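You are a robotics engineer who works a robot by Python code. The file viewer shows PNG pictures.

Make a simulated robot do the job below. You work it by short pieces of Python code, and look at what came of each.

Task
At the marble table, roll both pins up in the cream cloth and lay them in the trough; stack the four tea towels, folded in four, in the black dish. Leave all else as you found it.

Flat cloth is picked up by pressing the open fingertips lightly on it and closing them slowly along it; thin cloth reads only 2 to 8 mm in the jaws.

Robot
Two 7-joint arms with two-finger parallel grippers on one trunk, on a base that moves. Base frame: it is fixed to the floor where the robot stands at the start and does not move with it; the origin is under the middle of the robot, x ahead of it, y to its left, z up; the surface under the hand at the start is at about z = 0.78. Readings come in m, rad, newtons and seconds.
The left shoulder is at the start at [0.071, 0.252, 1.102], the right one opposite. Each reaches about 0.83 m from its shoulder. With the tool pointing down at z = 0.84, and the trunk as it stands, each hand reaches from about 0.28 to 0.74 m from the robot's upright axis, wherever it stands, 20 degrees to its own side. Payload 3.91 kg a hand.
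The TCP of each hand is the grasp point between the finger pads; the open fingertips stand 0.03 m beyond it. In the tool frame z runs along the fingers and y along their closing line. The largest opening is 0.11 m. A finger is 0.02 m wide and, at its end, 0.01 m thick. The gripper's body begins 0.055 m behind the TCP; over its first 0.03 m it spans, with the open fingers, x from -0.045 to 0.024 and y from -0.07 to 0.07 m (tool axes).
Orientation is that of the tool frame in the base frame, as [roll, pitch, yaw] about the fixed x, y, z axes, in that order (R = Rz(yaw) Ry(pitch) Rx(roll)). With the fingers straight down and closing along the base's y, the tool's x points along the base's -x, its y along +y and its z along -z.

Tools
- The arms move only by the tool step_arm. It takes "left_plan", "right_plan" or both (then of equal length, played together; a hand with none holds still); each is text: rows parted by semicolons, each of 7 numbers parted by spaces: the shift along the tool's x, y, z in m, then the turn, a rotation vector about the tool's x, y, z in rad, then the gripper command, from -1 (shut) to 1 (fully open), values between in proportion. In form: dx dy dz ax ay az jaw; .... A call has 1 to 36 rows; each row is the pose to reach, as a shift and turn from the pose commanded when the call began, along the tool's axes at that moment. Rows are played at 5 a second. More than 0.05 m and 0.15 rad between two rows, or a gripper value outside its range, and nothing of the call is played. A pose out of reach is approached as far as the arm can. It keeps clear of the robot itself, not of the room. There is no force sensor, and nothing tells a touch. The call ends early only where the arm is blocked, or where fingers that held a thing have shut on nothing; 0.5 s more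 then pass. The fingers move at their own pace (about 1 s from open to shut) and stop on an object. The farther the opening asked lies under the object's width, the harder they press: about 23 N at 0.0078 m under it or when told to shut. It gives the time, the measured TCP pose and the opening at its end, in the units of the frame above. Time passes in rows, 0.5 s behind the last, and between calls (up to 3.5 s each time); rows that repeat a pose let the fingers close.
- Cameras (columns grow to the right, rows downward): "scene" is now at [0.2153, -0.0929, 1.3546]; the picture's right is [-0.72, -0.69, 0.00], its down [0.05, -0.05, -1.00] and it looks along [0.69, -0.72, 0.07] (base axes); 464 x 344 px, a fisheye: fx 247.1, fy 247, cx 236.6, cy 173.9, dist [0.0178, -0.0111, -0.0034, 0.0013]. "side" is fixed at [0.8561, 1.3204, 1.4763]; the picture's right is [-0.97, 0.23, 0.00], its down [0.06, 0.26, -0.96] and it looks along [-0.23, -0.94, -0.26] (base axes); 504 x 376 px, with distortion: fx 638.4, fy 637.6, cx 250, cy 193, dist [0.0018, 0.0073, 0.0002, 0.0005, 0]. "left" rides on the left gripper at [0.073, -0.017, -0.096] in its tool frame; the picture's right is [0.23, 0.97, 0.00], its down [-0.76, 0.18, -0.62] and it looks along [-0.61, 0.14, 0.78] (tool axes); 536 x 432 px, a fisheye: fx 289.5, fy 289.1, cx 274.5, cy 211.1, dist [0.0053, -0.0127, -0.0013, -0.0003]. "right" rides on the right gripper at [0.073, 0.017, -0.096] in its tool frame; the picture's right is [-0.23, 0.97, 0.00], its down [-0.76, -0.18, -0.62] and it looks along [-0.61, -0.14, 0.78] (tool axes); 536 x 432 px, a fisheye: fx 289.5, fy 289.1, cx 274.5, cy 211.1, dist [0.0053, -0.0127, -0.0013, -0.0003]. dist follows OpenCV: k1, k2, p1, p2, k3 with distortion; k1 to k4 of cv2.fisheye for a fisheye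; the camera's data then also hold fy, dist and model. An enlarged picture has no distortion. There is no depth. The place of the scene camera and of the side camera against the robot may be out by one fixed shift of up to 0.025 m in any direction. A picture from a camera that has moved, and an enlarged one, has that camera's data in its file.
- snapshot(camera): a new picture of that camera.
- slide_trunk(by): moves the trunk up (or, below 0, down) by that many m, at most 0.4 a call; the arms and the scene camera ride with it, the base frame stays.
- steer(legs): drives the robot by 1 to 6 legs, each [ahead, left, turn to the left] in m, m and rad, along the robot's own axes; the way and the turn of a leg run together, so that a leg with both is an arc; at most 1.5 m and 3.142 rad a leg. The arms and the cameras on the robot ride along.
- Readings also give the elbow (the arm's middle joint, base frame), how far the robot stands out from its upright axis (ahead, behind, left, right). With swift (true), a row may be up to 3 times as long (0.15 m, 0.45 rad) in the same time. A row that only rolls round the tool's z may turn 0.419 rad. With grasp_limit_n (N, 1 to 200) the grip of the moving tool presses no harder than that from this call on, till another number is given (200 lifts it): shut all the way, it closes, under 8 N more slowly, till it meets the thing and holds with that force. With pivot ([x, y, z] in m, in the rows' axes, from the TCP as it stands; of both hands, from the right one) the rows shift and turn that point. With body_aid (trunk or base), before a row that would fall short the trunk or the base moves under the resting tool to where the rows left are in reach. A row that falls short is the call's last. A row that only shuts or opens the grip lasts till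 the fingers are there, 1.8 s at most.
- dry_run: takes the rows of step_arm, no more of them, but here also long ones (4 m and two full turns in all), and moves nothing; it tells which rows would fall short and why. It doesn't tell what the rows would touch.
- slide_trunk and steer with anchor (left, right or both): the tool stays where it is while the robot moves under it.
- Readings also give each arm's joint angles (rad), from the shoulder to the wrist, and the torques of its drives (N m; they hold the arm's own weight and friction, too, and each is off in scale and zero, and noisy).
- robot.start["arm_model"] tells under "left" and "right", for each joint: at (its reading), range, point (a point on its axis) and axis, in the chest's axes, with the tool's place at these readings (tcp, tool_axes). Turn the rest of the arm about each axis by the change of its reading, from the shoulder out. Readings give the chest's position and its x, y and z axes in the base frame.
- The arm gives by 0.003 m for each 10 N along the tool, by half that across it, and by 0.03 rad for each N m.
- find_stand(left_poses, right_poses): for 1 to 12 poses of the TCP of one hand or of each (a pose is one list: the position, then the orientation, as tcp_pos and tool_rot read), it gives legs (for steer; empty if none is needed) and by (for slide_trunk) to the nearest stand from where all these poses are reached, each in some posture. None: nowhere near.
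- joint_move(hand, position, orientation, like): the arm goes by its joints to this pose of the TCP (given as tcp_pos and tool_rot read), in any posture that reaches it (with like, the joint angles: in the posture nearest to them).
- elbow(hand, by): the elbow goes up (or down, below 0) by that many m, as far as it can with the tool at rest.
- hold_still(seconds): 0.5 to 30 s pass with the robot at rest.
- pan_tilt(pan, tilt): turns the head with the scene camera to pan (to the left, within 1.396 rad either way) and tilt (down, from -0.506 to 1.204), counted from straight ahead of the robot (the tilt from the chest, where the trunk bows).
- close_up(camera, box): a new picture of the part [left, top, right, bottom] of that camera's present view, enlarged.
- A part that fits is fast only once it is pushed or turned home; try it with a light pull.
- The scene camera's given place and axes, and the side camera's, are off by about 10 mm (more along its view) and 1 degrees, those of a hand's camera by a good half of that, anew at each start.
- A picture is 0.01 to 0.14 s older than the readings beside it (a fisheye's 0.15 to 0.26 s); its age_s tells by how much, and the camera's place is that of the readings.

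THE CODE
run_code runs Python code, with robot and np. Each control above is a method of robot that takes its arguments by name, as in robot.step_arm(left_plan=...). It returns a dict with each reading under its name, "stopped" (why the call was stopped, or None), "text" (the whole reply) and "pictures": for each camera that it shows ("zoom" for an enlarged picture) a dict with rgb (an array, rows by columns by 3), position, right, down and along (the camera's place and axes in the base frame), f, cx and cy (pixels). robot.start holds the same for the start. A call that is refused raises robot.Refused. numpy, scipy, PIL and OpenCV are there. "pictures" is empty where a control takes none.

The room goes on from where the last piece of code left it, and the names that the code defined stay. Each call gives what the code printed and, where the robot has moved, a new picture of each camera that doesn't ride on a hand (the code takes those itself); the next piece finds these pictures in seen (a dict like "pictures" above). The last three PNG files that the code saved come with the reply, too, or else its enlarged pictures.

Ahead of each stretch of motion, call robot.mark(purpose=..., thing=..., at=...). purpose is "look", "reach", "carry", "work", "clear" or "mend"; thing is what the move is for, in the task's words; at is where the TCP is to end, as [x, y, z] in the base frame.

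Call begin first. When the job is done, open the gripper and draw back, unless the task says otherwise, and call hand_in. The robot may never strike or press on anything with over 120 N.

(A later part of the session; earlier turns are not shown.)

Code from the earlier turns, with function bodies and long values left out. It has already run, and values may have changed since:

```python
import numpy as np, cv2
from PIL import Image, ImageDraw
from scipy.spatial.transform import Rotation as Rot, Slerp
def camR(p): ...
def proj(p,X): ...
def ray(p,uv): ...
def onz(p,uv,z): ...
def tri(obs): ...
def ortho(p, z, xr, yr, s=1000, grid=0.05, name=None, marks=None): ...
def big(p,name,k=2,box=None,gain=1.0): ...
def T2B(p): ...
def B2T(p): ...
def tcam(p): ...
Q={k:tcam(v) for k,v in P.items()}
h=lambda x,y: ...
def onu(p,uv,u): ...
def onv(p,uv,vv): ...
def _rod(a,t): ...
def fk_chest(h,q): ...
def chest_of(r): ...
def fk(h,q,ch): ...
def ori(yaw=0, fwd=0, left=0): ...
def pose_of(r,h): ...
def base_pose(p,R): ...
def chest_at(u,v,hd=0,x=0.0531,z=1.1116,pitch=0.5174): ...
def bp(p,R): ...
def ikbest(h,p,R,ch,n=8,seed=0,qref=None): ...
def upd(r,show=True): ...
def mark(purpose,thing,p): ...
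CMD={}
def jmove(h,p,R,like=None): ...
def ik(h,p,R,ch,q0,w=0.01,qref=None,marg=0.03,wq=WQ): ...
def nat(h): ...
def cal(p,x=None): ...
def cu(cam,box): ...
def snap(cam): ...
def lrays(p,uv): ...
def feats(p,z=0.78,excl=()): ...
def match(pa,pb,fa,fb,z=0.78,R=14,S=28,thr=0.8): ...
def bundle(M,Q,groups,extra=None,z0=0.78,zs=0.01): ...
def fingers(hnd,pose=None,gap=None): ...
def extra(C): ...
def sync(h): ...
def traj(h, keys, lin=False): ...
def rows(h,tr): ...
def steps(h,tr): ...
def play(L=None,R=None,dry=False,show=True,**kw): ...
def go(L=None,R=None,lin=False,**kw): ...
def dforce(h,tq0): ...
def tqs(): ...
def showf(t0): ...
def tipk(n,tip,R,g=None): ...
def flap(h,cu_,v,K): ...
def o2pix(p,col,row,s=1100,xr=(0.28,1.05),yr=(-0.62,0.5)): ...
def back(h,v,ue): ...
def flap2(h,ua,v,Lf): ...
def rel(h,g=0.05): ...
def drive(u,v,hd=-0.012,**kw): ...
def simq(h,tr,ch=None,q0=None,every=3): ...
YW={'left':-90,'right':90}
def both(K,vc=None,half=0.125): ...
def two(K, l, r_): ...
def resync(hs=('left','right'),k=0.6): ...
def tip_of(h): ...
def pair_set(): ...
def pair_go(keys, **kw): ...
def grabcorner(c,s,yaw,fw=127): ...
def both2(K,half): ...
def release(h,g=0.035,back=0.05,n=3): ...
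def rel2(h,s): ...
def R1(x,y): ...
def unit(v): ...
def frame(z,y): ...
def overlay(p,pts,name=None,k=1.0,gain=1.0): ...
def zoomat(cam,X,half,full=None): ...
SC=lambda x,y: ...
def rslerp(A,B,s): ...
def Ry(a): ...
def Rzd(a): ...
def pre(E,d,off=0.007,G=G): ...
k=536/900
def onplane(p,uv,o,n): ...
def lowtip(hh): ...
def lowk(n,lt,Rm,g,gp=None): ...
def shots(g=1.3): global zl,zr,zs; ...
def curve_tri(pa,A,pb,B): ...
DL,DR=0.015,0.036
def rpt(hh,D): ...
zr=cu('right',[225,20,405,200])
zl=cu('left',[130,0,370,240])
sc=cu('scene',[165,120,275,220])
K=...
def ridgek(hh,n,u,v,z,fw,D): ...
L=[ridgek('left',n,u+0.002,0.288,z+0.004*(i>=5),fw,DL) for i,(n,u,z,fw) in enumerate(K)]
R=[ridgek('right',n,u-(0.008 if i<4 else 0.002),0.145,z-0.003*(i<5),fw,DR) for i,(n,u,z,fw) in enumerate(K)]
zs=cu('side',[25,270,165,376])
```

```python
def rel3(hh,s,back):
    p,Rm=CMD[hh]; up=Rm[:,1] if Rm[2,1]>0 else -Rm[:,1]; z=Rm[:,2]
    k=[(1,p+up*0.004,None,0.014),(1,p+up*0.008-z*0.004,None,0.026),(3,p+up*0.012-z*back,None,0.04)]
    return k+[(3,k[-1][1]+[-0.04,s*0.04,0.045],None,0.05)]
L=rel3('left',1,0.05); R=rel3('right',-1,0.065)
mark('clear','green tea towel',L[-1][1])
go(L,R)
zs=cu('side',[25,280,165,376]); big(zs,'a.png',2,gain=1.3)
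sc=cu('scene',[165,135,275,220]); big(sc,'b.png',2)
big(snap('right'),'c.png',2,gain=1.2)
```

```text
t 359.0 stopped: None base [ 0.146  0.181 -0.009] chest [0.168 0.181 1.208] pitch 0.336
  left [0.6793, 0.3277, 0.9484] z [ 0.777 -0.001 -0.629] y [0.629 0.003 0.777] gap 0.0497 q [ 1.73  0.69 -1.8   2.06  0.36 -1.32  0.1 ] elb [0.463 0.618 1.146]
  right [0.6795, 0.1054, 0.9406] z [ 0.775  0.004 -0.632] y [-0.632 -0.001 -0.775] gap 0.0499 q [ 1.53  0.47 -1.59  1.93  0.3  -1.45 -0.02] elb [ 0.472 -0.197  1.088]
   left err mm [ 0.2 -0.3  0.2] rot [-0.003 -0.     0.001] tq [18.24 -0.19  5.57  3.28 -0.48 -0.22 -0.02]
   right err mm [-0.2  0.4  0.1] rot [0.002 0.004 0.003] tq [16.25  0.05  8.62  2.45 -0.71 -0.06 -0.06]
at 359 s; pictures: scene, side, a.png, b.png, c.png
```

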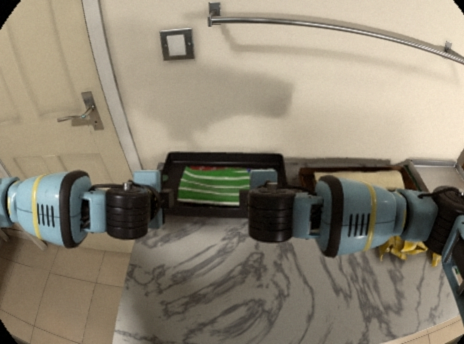

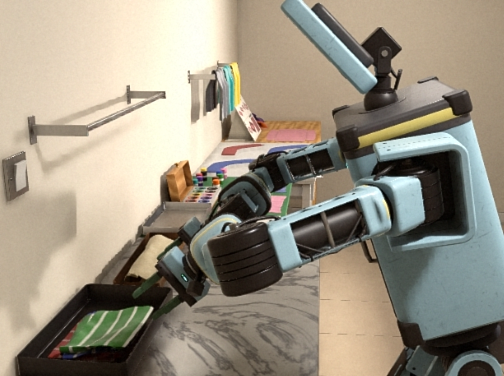

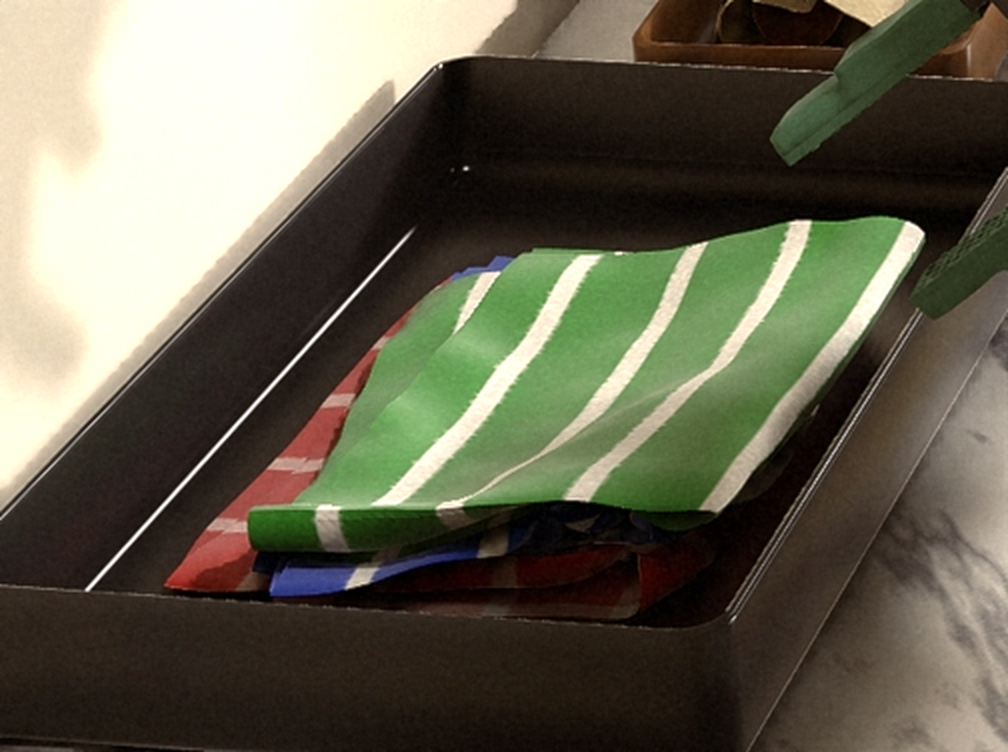

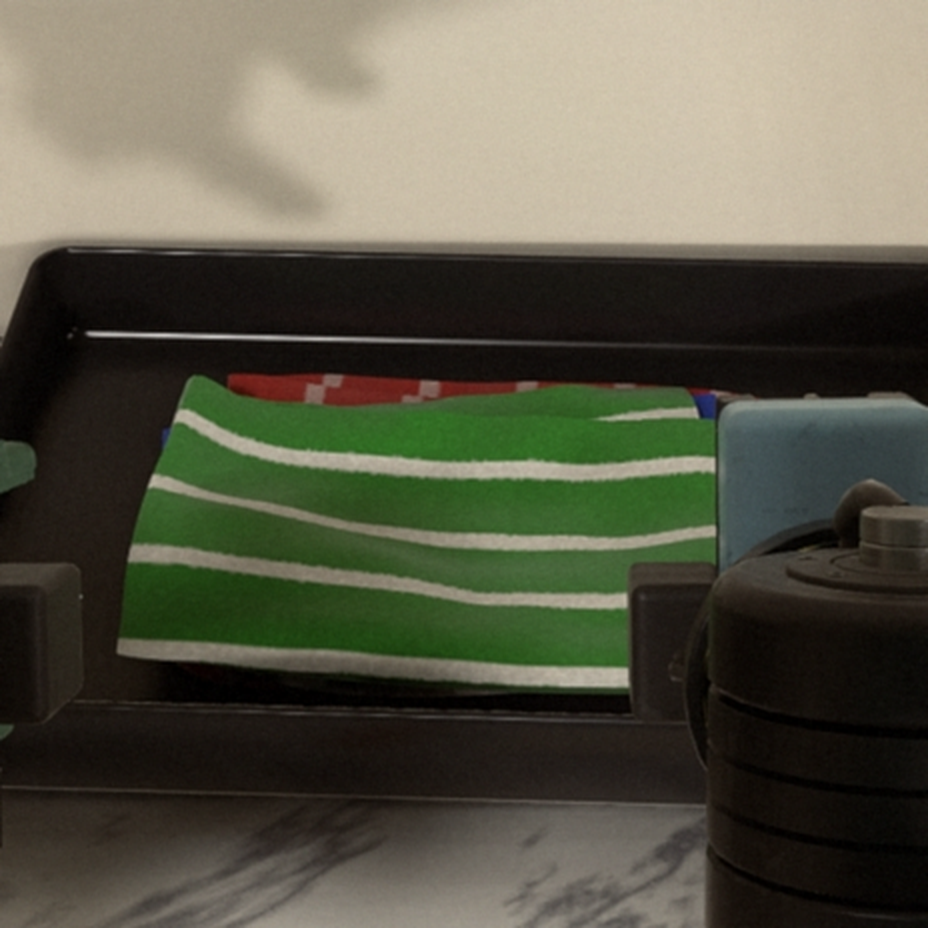

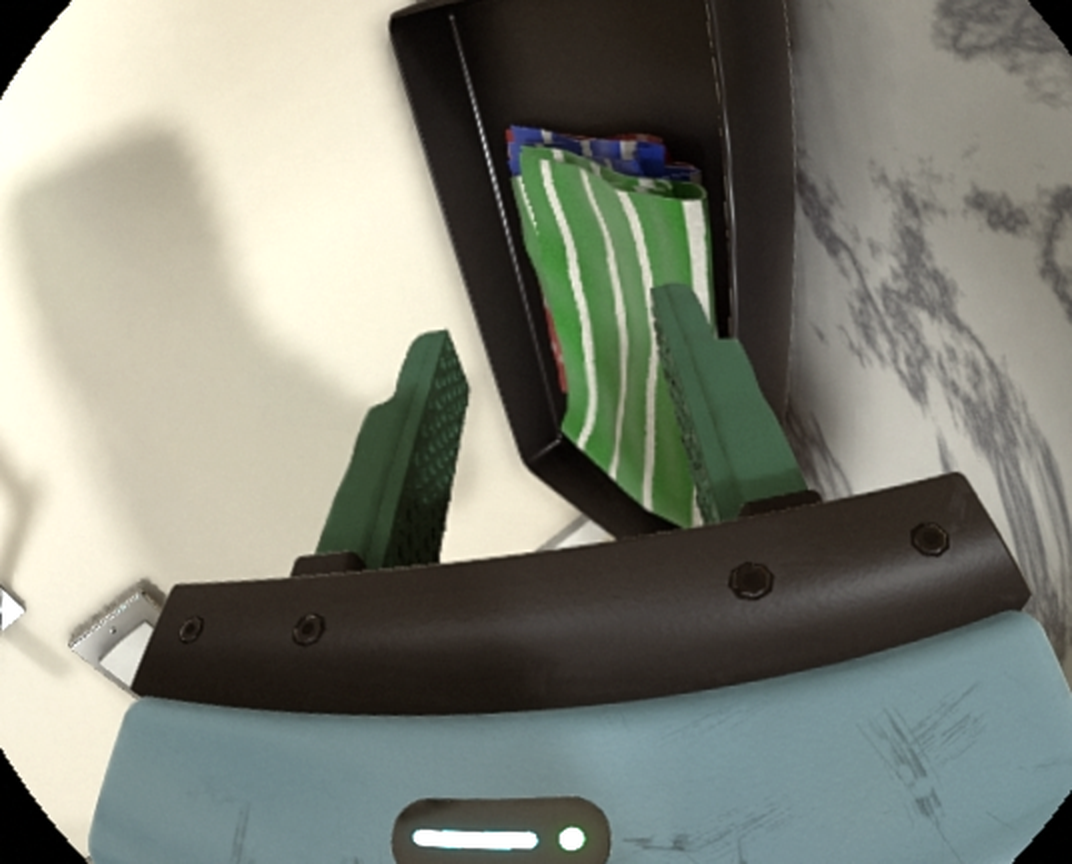

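```python
resync()
mark('reach','yellow tea towel',CMD['right'][0]+[-0.151,-0.051,0])
drive(-0.005,0.13)
full=snap('scene'); sc=zoomat('scene',[0.56,-0.35,0.8],45,full); big(sc,'a.png',2)
zs=zoomat('side',[0.56,-0.35,0.8],32); big(zs,'b.png',2)
big(snap('right'),'c.png',2)
```

```text
t 361.0 stopped: None base [-0.008  0.13  -0.009] chest [0.019 0.131 1.209] pitch 0.337
  left [0.5296, 0.2768, 0.9478] z [ 0.777 -0.001 -0.629] y [0.629 0.003 0.777] gap 0.0497 q [ 1.73  0.69 -1.8   2.06  0.36 -1.32  0.1 ] elb [0.313 0.568 1.146]
  right [0.5302, 0.0555, 0.94] z [ 0.777  0.003 -0.629] y [-0.629 -0.002 -0.777] gap 0.0499 q [ 1.53  0.46 -1.59  1.93  0.3  -1.45 -0.02] elb [ 0.323 -0.247  1.088]
at 361 s; pictures: scene, side, a.png, b.png, c.png
```

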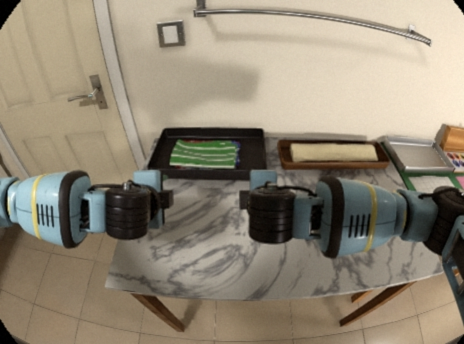

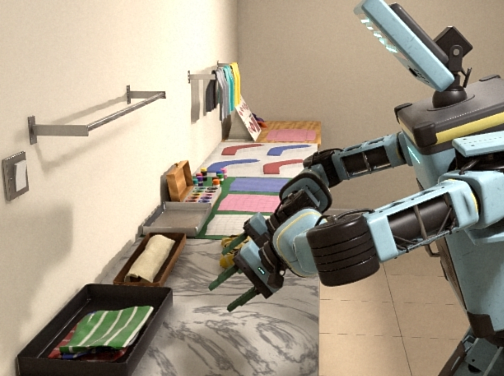

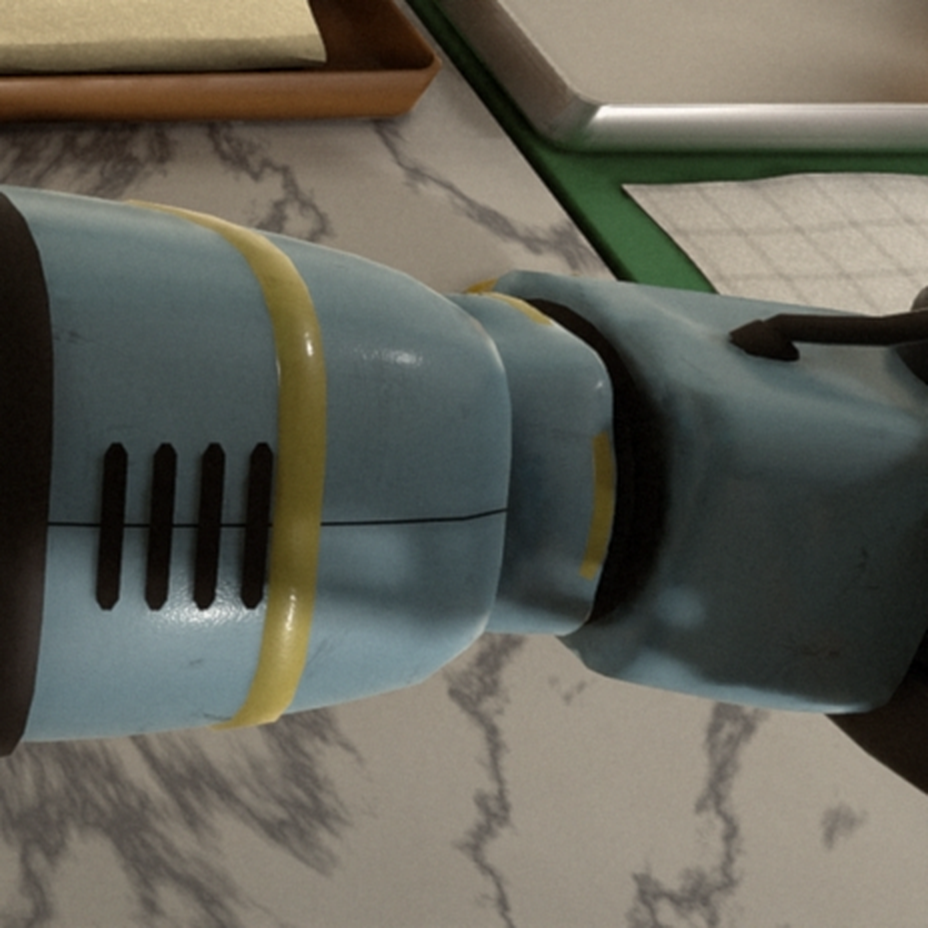

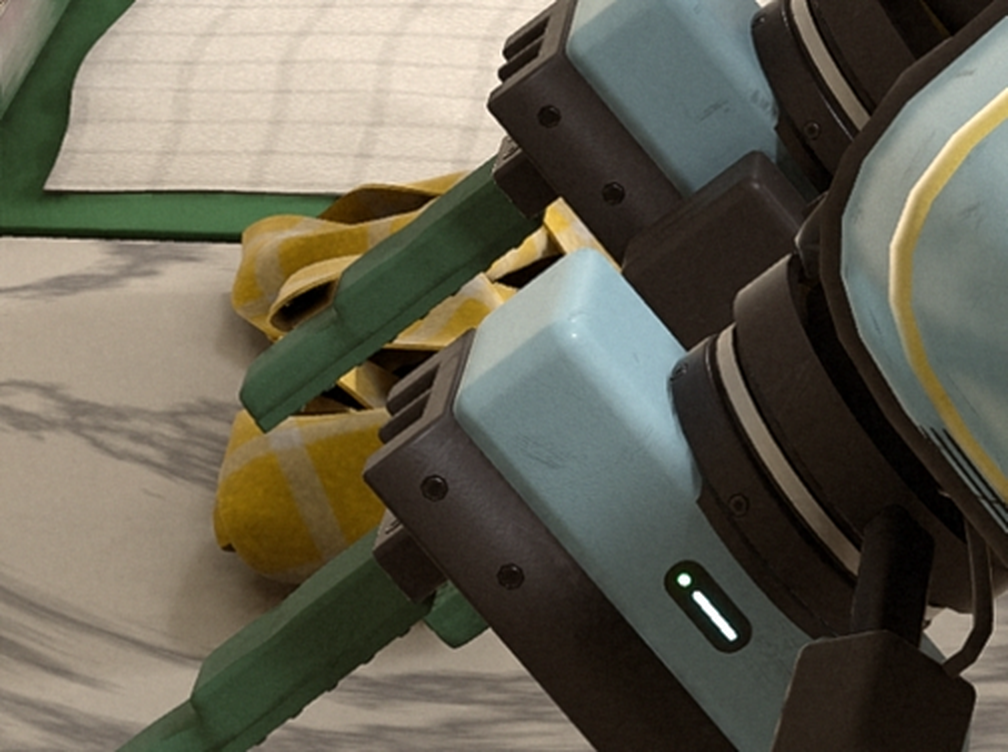

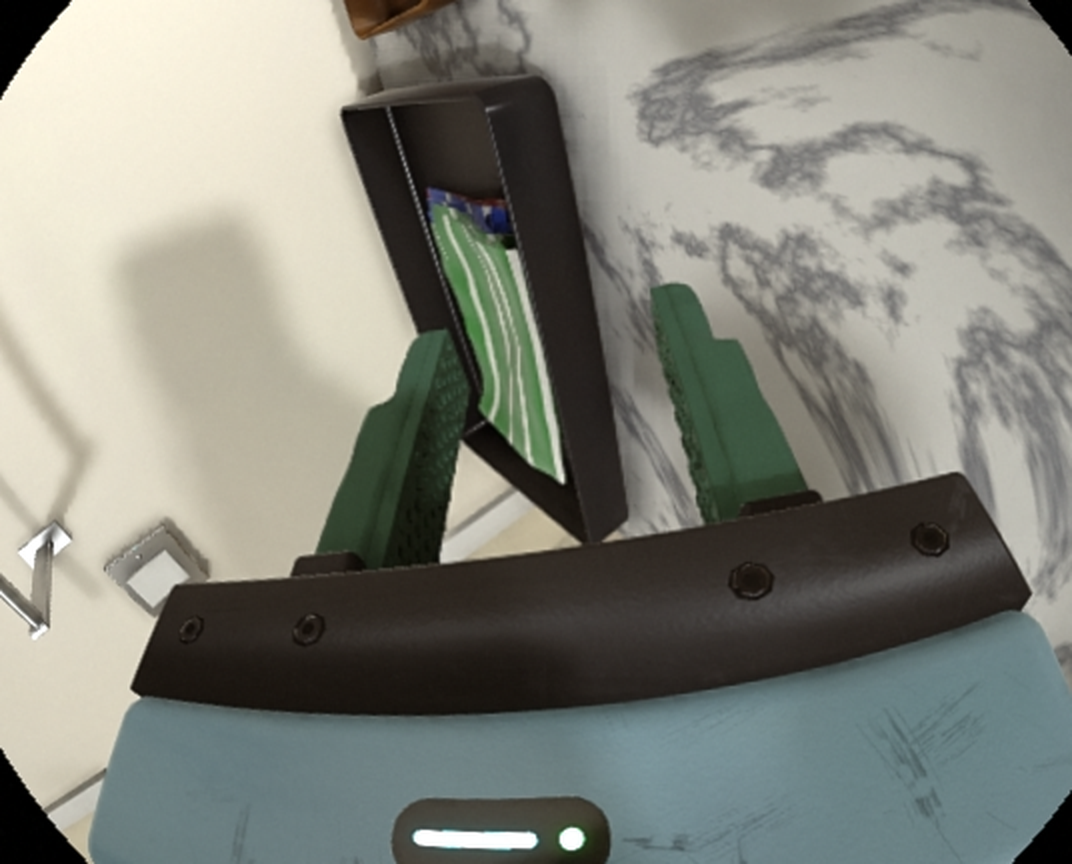

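```python
cands=[]
def scan(nm,o,dep=0):
    if isinstance(o,dict) and 'rgb' in o and 'cam' in o:
        try:
            uv=proj(cal(o),np.array([[0.56,-0.30,0.8],[0.58,-0.30,0.8],[0.56,-0.32,0.8]])); H,W=o['rgb'].shape[:2]
            if 0<uv[0,0]<W and 0<uv[0,1]<H:
                hsv=cv2.cvtColor(np.ascontiguousarray(o['rgb']),cv2.COLOR_RGB2HSV); m=(hsv[...,0]>17)&(hsv[...,0]<32)&(hsv[...,1]>150)&(hsv[...,2]>80)
                cands.append((int(m.sum()),nm,o['cam'],np.round(o['position'],2),o))
        except Exception as e: pass
    elif isinstance(o,dict) and dep<1:
        for kk,vv in o.items(): scan(nm+'['+repr(kk)+']',vv,dep+1)
for nm,o in list(globals().items()):
    if not nm.startswith('_'): scan(nm,o)
cands.sort(key=lambda a:-a[0])
for c in cands[:14]: print(c[:4])
for i,nm in enumerate(['a.png','b.png','c.png']): big(cands[i][4],nm,2)
```

```text
(15626, "Q['r_z2']", 'right', array([ 0.31, -0.21,  1.45]))
(14028, "Q['g_sc']", 'scene', array([ 0.19, -0.22,  1.35]))
(10126, "Q['r_z1']", 'right', array([ 0.31, -0.21,  1.45]))
(10126, 'c_', 'right', array([ 0.31, -0.21,  1.45]))
(8646, "Q['right3']", 'right', array([ 0.68, -0.37,  0.98]))
(6840, "Q['h_sc']", 'scene', array([ 0.19, -0.22,  1.35]))
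(6582, "Q['rg']", 'right', array([ 0.44, -0.55,  1.07]))
(5789, 'zs', 'side', array([0.39, 1.52, 1.48]))
(3814, "Q['right2']", 'right', array([ 0.65, -0.37,  1.13]))
(2559, "Q['sc_z7']", 'scene', array([0.31, 0.02, 1.35]))
(1865, "Q['right1']", 'right', array([ 0.31, -0.21,  1.45]))
(1706, 'sc', 'scene', array([0.18, 0.13, 1.36]))
(1469, "Q['left1']", 'left', array([0.3 , 0.02, 1.41]))
(1240, "Q['scene3']", 'scene', array([0.31, 0.02, 1.35]))
at 361 s; pictures: a.png, b.png, c.png
```

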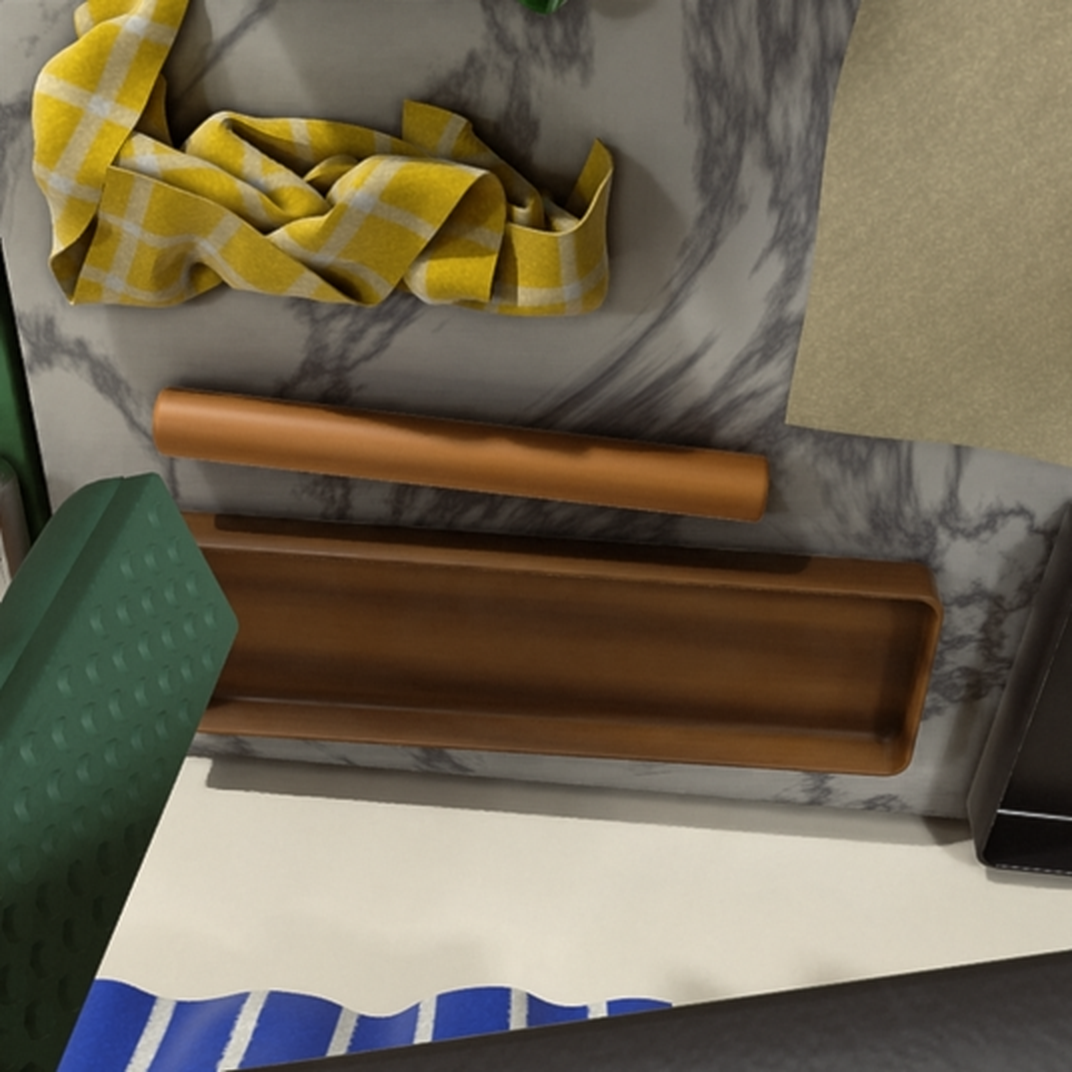

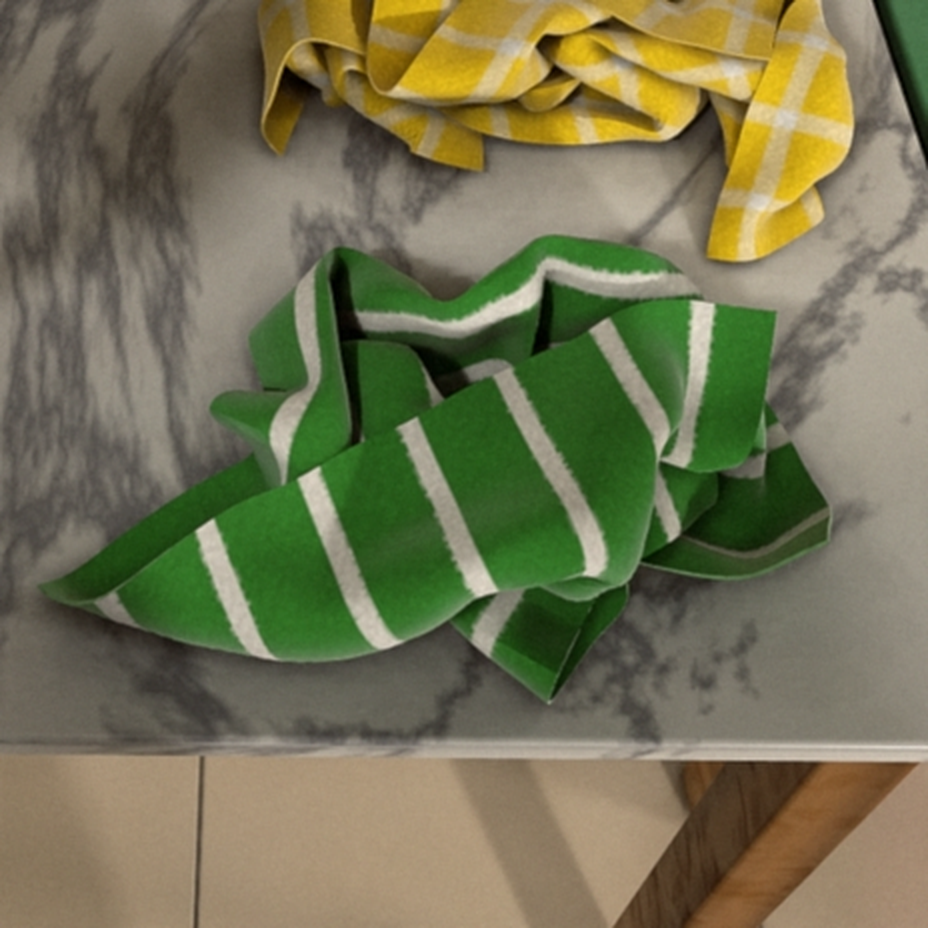

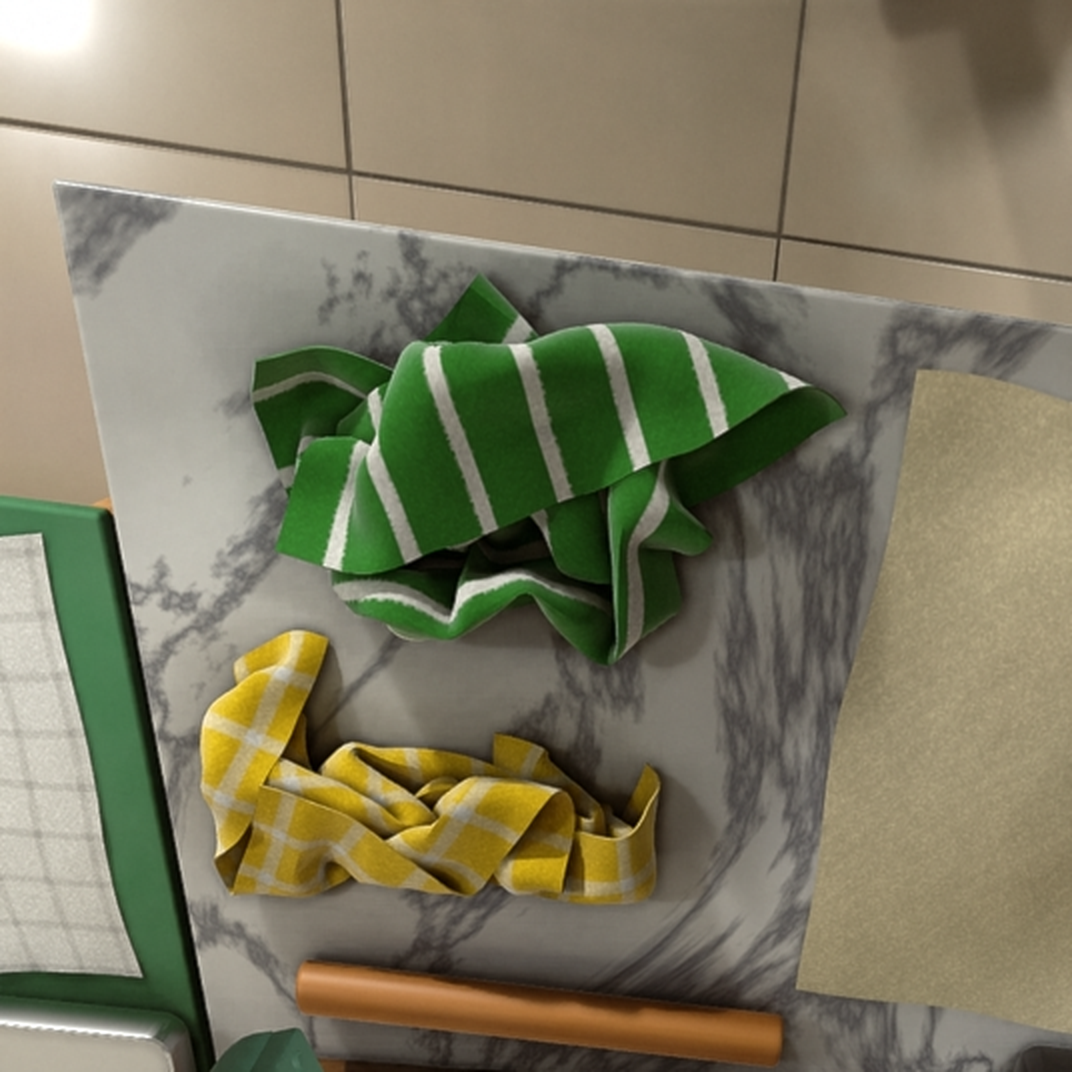

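```python
def crop(p,X,half,out=450):
    uv=proj(cal(p),np.array(X)); sc_=abs(proj(cal(p),np.array(X)+camR(cal(p))[0]*half)[0]-uv[0]); 
    box=(uv[0]-sc_,uv[1]-sc_,uv[0]+sc_,uv[1]+sc_)
    I=Image.fromarray(p['rgb']).transform((out,out),Image.EXTENT,box,Image.BICUBIC)
    return I,(lambda a,b=box:np.array([b[0]+(a[0]+.5)*(b[2]-b[0])/out-.5,b[1]+(a[1]+.5)*(b[3]-b[1])/out-.5]))
names=['r_z2','g_sc','right3','h_sc','rg','sc_z7']
X0=[0.575,-0.25,0.80]; W=Image.new('RGB',(1350,900)); UN={}
for i,nm in enumerate(names):
    I,f=crop(Q[nm],X0,0.08); W.paste(I,((i%3)*450,(i//3)*450)); UN[nm]=(lambda a,f=f,i=i:f((a[0]-(i%3)*450,a[1]-(i//3)*450)))
W.save('a.png')
```

```text
at 361 s; pictures: a.png
```

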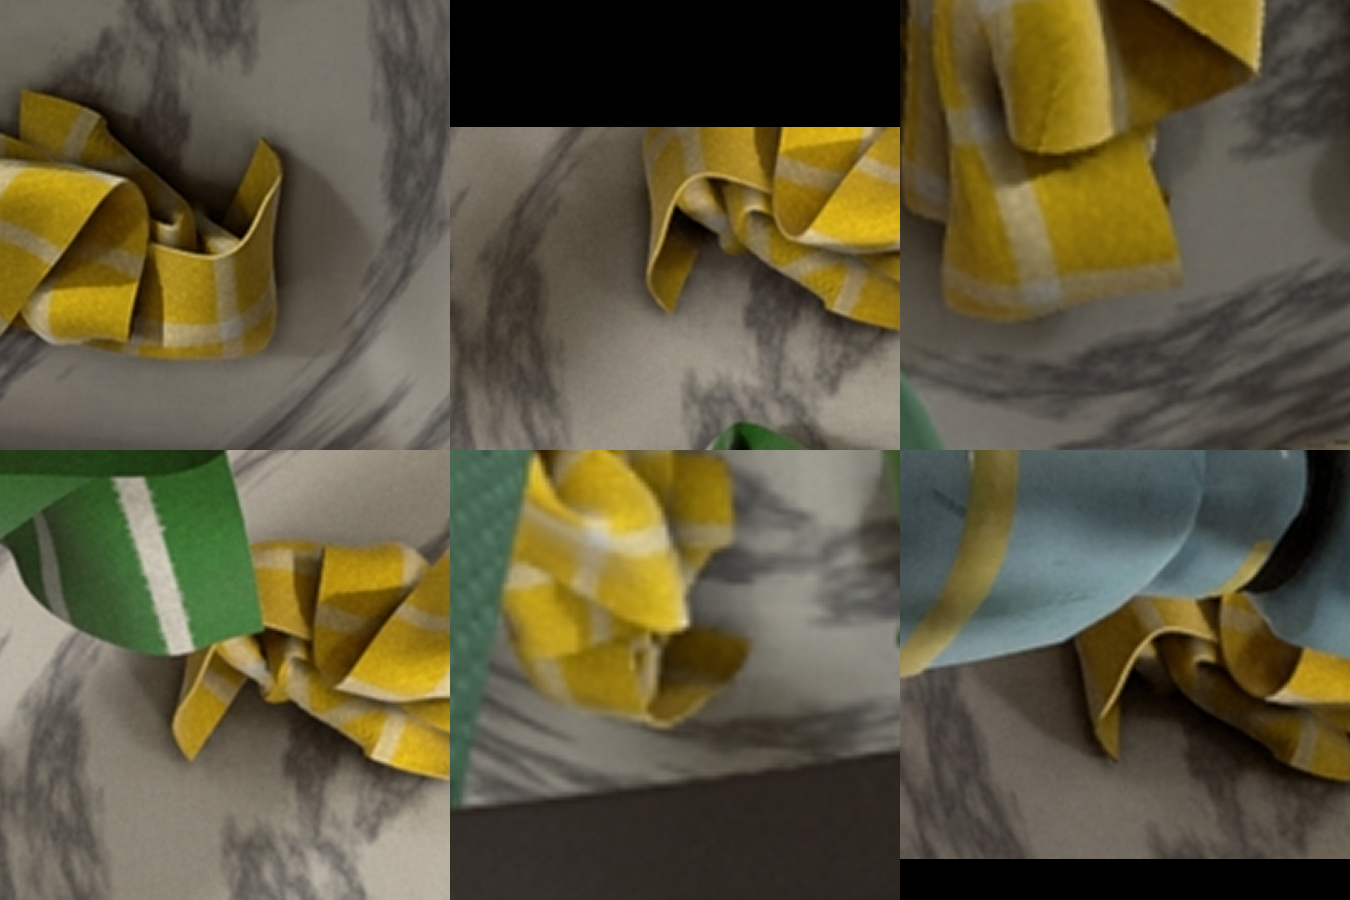

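```python
def T(d): return tri([(cal(Q[nm]),UN[nm](a)) for nm,a in d.items()])
print('corner',T({'r_z2':(264,137),'g_sc':(670,313),'rg':(751,637),'sc_z7':(1116,760)}))
print('corner h',onz(cal(Q['h_sc']),UN['h_sc']((190,760)),0.783))
for X,e,i in curve_tri(Q['r_z2'],[UN['r_z2'](a) for a in [(280,170),(262,215),(238,252),(215,256)]],Q['sc_z7'],[UN['sc_z7'](a) for a in [(1116,760),(1097,722),(1115,690),(1135,648),(1170,627),(1215,640)]]): print(X,e,i)
RR=ori(0,33)
R=[tipk(11,[0.495,-0.235,0.875],RR,0.04)]
tr=traj('right',R,True); print(steps('right',tr),Rot.from_matrix(RR@CMD['right'][1].T).magnitude()); simq('right',tr)
```

```text
corner (array([ 0.552, -0.245,  0.778]), [0.0058, 0.0032, 0.0011, 0.0025])
corner h [ 0.551 -0.237  0.783]
[ 0.55  -0.232  0.809] 0.0 27
[ 0.561 -0.237  0.821] 0.0001 84
[ 0.568 -0.243  0.838] 0.0 131
[ 0.577 -0.252  0.822] 0.0 134
(np.float64(0.027), 0.145) 1.5956663087790361
right 2 [ 1.42  0.67 -1.46  2.04  0.34 -1.45  0.27] e 0.0 0.0 elb [ 0.28 -0.31  1.07] wr [ 0.38 -0.01  1.06]
right 5 [ 1.3   0.88 -1.32  2.1   0.44 -1.36  0.55] e 0.0 0.0 elb [ 0.23 -0.36  1.08] wr [ 0.38 -0.09  1.06]
right 8 [ 1.2   1.09 -1.2   2.09  0.61 -1.19  0.8 ] e 0.0 0.0 elb [ 0.17 -0.41  1.1 ] wr [ 0.38 -0.18  1.06]
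right 10 [ 1.15  1.23 -1.14  2.04  0.76 -1.04  0.94] e 0.0 0.0 elb [ 0.14 -0.43  1.12] wr [ 0.38 -0.24  1.06]
at 361 s; pictures: none, as the robot has not moved
```

```python
RR=ori(0,42)
R=[tipk(11,[0.508,-0.236,0.852],RR,0.04)]
tr=traj('right',R,True); print(steps('right',tr))
mark('reach','yellow tea towel',R[-1][1])
go(None,R,lin=True)
zr=cu('right',[170,60,390,280]); Image.fromarray(np.clip(zr['rgb']*1.1,0,255).astype(np.uint8)).resize((900,900),Image.LANCZOS).save('a.png')
sc=zoomat('scene',[0.57,-0.27,0.8],28); big(sc,'b.png',2)
pr=snap('right'); big(pr,'c.png',2)
```

```text
(np.float64(0.027), 0.143)
t 363.7 stopped: None base [-0.008  0.13  -0.009] chest [0.018 0.131 1.209] pitch 0.334
  left [0.5291, 0.2769, 0.9479] z [ 0.777 -0.001 -0.629] y [0.629 0.003 0.777] gap 0.0497 q [ 1.72  0.69 -1.8   2.06  0.36 -1.32  0.1 ] elb [0.312 0.567 1.147]
  right [0.488, -0.2369, 0.8749] z [ 0.673  0.002 -0.74 ] y [-0.001  1.     0.001] gap 0.0408 q [ 1.02  1.21 -1.14  2.01  0.47 -0.87  1.09] elb [ 0.13  -0.424  1.101]
   right err mm [ 0.  -0.9  0.6] rot [ 0.001 -0.005  0.001] tq [10.75  7.91  7.73  2.89 -0.54  0.25 -0.05]
at 364 s; pictures: scene, side, a.png, b.png, c.png
```

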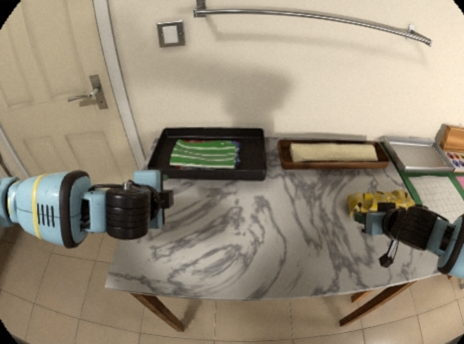

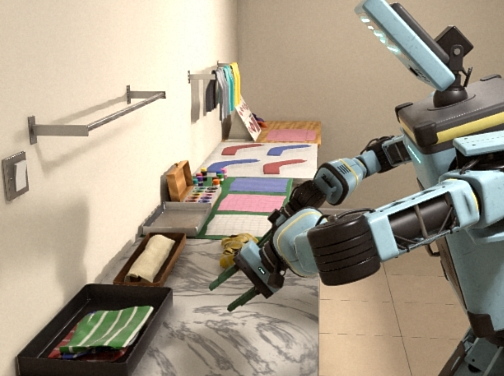

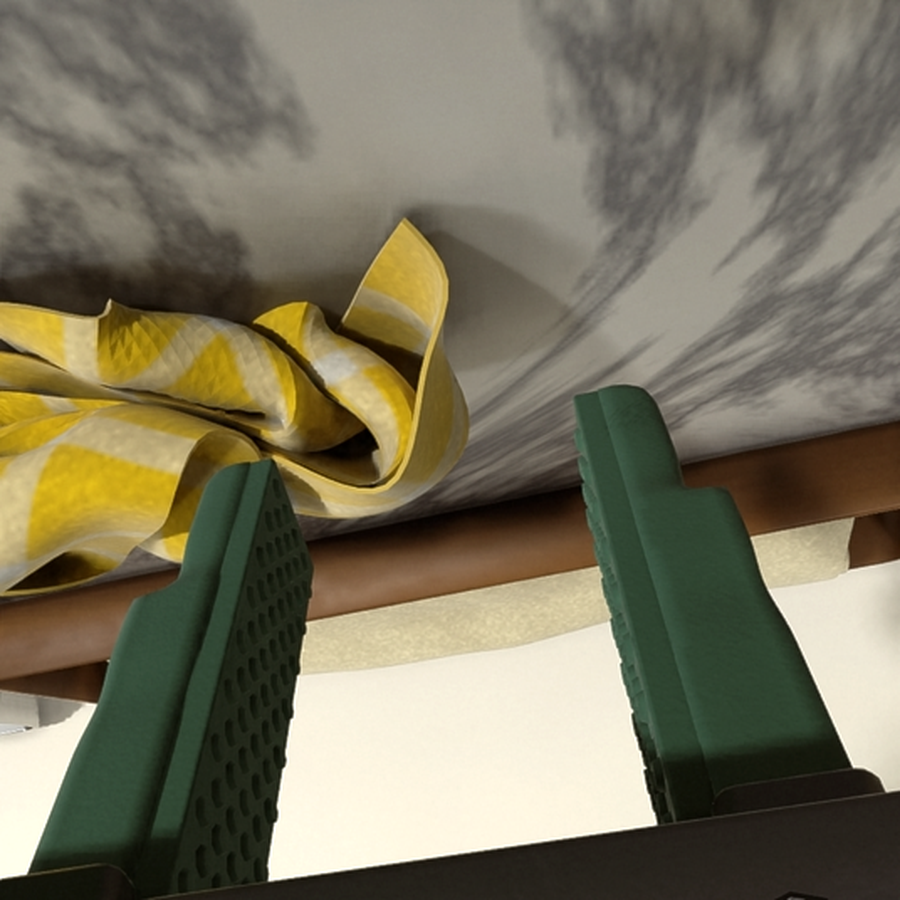

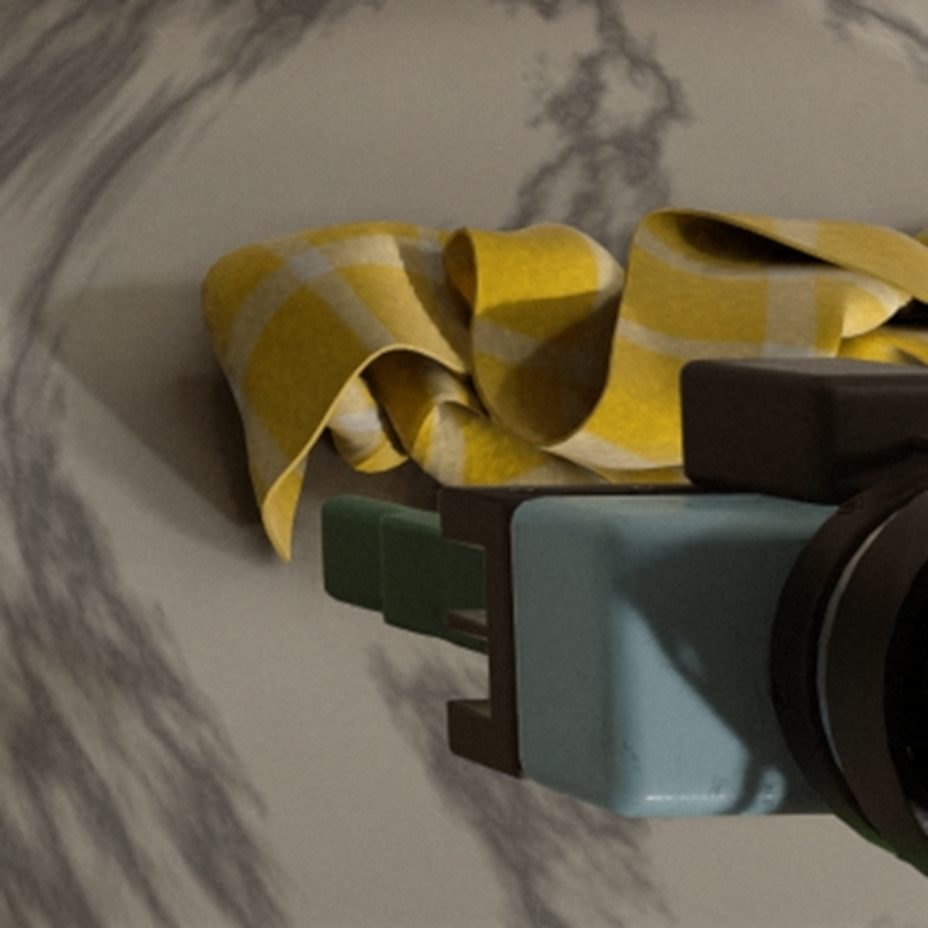

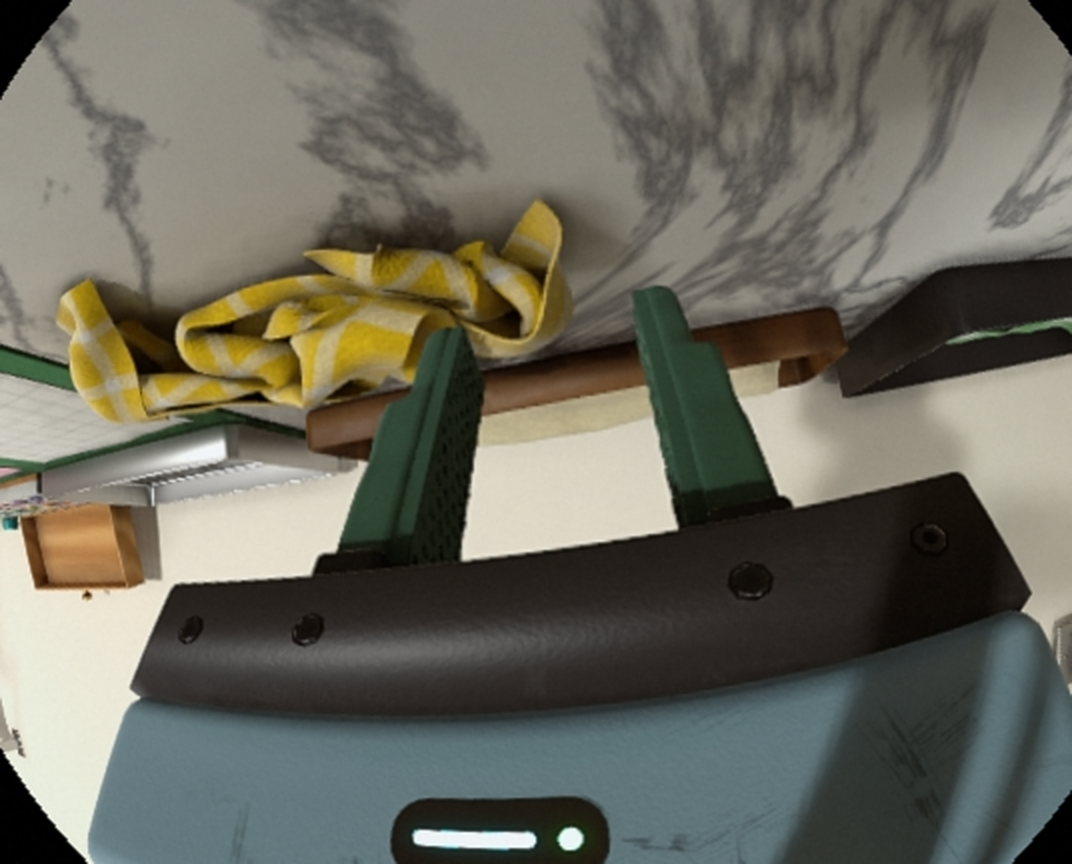

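```python
print('corner',tri([(cal(zr),np.array([405,218])*k),(cal(sc),np.array([287,560])/2)]),onz(cal(zr),np.array([405,218])*k,0.782))
for X,e,i in curve_tri(zr,np.array([(425,242),(440,268),(445,300),(430,350),(415,410),(400,475),(365,490)])*k,sc,np.array([(287,560),(263,510),(272,487),(300,455),(325,420),(350,380),(385,350),(420,350),(468,372)])/2): print('upper',X,e,i)
for a in [(385,245),(365,280),(342,325),(300,302),(255,322)]: print('lower',onz(cal(zr),np.array(a)*k,0.783))
for a in [(298,490),(307,452),(365,470)]: print('lower sc',onz(cal(sc),np.array(a)/2,0.783))
zs=zoomat('side',[0.56,-0.26,0.8],20); big(zs,'a.png',2)
```

```text
corner (array([ 0.553, -0.239,  0.782]), [0.001, 0.001]) [ 0.554 -0.24   0.782]
upper [ 0.564 -0.237  0.783] 0.0 22
upper [ 0.564 -0.235  0.789] 0.0 36
upper [ 0.564 -0.236  0.796] 0.0 55
upper [ 0.568 -0.24   0.804] 0.0001 81
upper [ 0.574 -0.246  0.814] 0.0 113
upper [ 0.576 -0.252  0.827] 0.0001 145
upper [ 0.576 -0.26   0.828] 0.0001 173
lower [ 0.561 -0.246  0.783]
lower [ 0.572 -0.252  0.783]
lower [ 0.59  -0.262  0.783]
lower [ 0.575 -0.268  0.783]
lower [ 0.579 -0.28   0.783]
lower sc [ 0.571 -0.247  0.783]
lower sc [ 0.581 -0.253  0.783]
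lower sc [ 0.576 -0.265  0.783]
at 364 s; pictures: a.png
```

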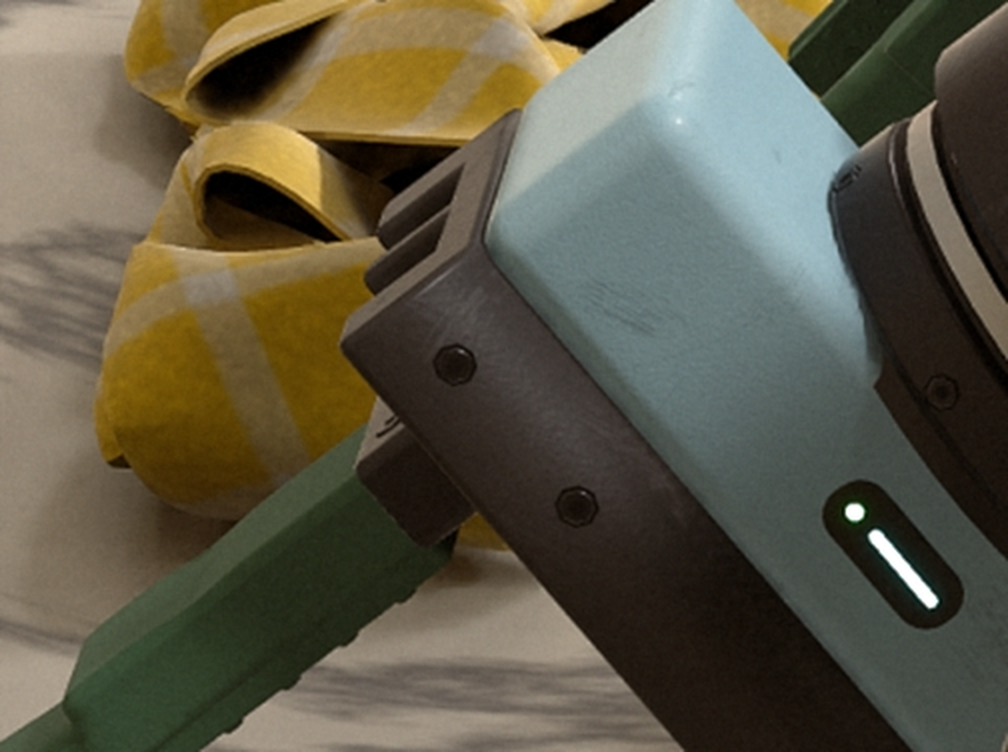

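```python
print('roll stripe',tri([(cal(zr),np.array([345,365])*k),(cal(sc),np.array([352,415])/2)]))
resync(('right',))
RR=ori(0,46)
R=[tipk(2,[0.548,-0.236,0.818],RR,0.03),tipk(3,[0.577,-0.2365,0.7915],RR,0.028)]
t0=tqs()
go(None,R); showf(t0)
zr=cu('right',[170,100,390,320]); Image.fromarray(np.clip(zr['rgb']*1.1,0,255).astype(np.uint8)).resize((900,900),Image.LANCZOS).save('a.png')
sc=zoomat('scene',[0.56,-0.25,0.8],22); big(sc,'b.png',2)
```

```text
roll stripe (array([ 0.583, -0.261,  0.796]), [0.0009, 0.0009])
t 365.0 stopped: None base [-0.008  0.13  -0.009] chest [0.019 0.13  1.208] pitch 0.337
  left [0.5291, 0.2767, 0.9481] z [ 0.777 -0.001 -0.629] y [0.629 0.003 0.777] gap 0.0497 q [ 1.73  0.69 -1.8   2.06  0.36 -1.32  0.1 ] elb [0.313 0.568 1.146]
  right [0.5554, -0.2359, 0.8122] z [ 0.719  0.002 -0.695] y [-0.001  1.     0.001] gap 0.0299 q [ 1.04  0.99 -1.18  1.66  0.36 -0.7   1.07] elb [ 0.173 -0.387  1.052]
   right err mm [ 0.   0.6 -0.1] rot [ 0.001 -0.     0.001] tq [12.18  7.53  8.2   3.14 -0.46  0.31  0.04]
force {'left': array([ 0.2, -0.6,  1. ]), 'right': array([-1.8, -0.6, -0.9])}
at 365 s; pictures: scene, side, a.png, b.png
```

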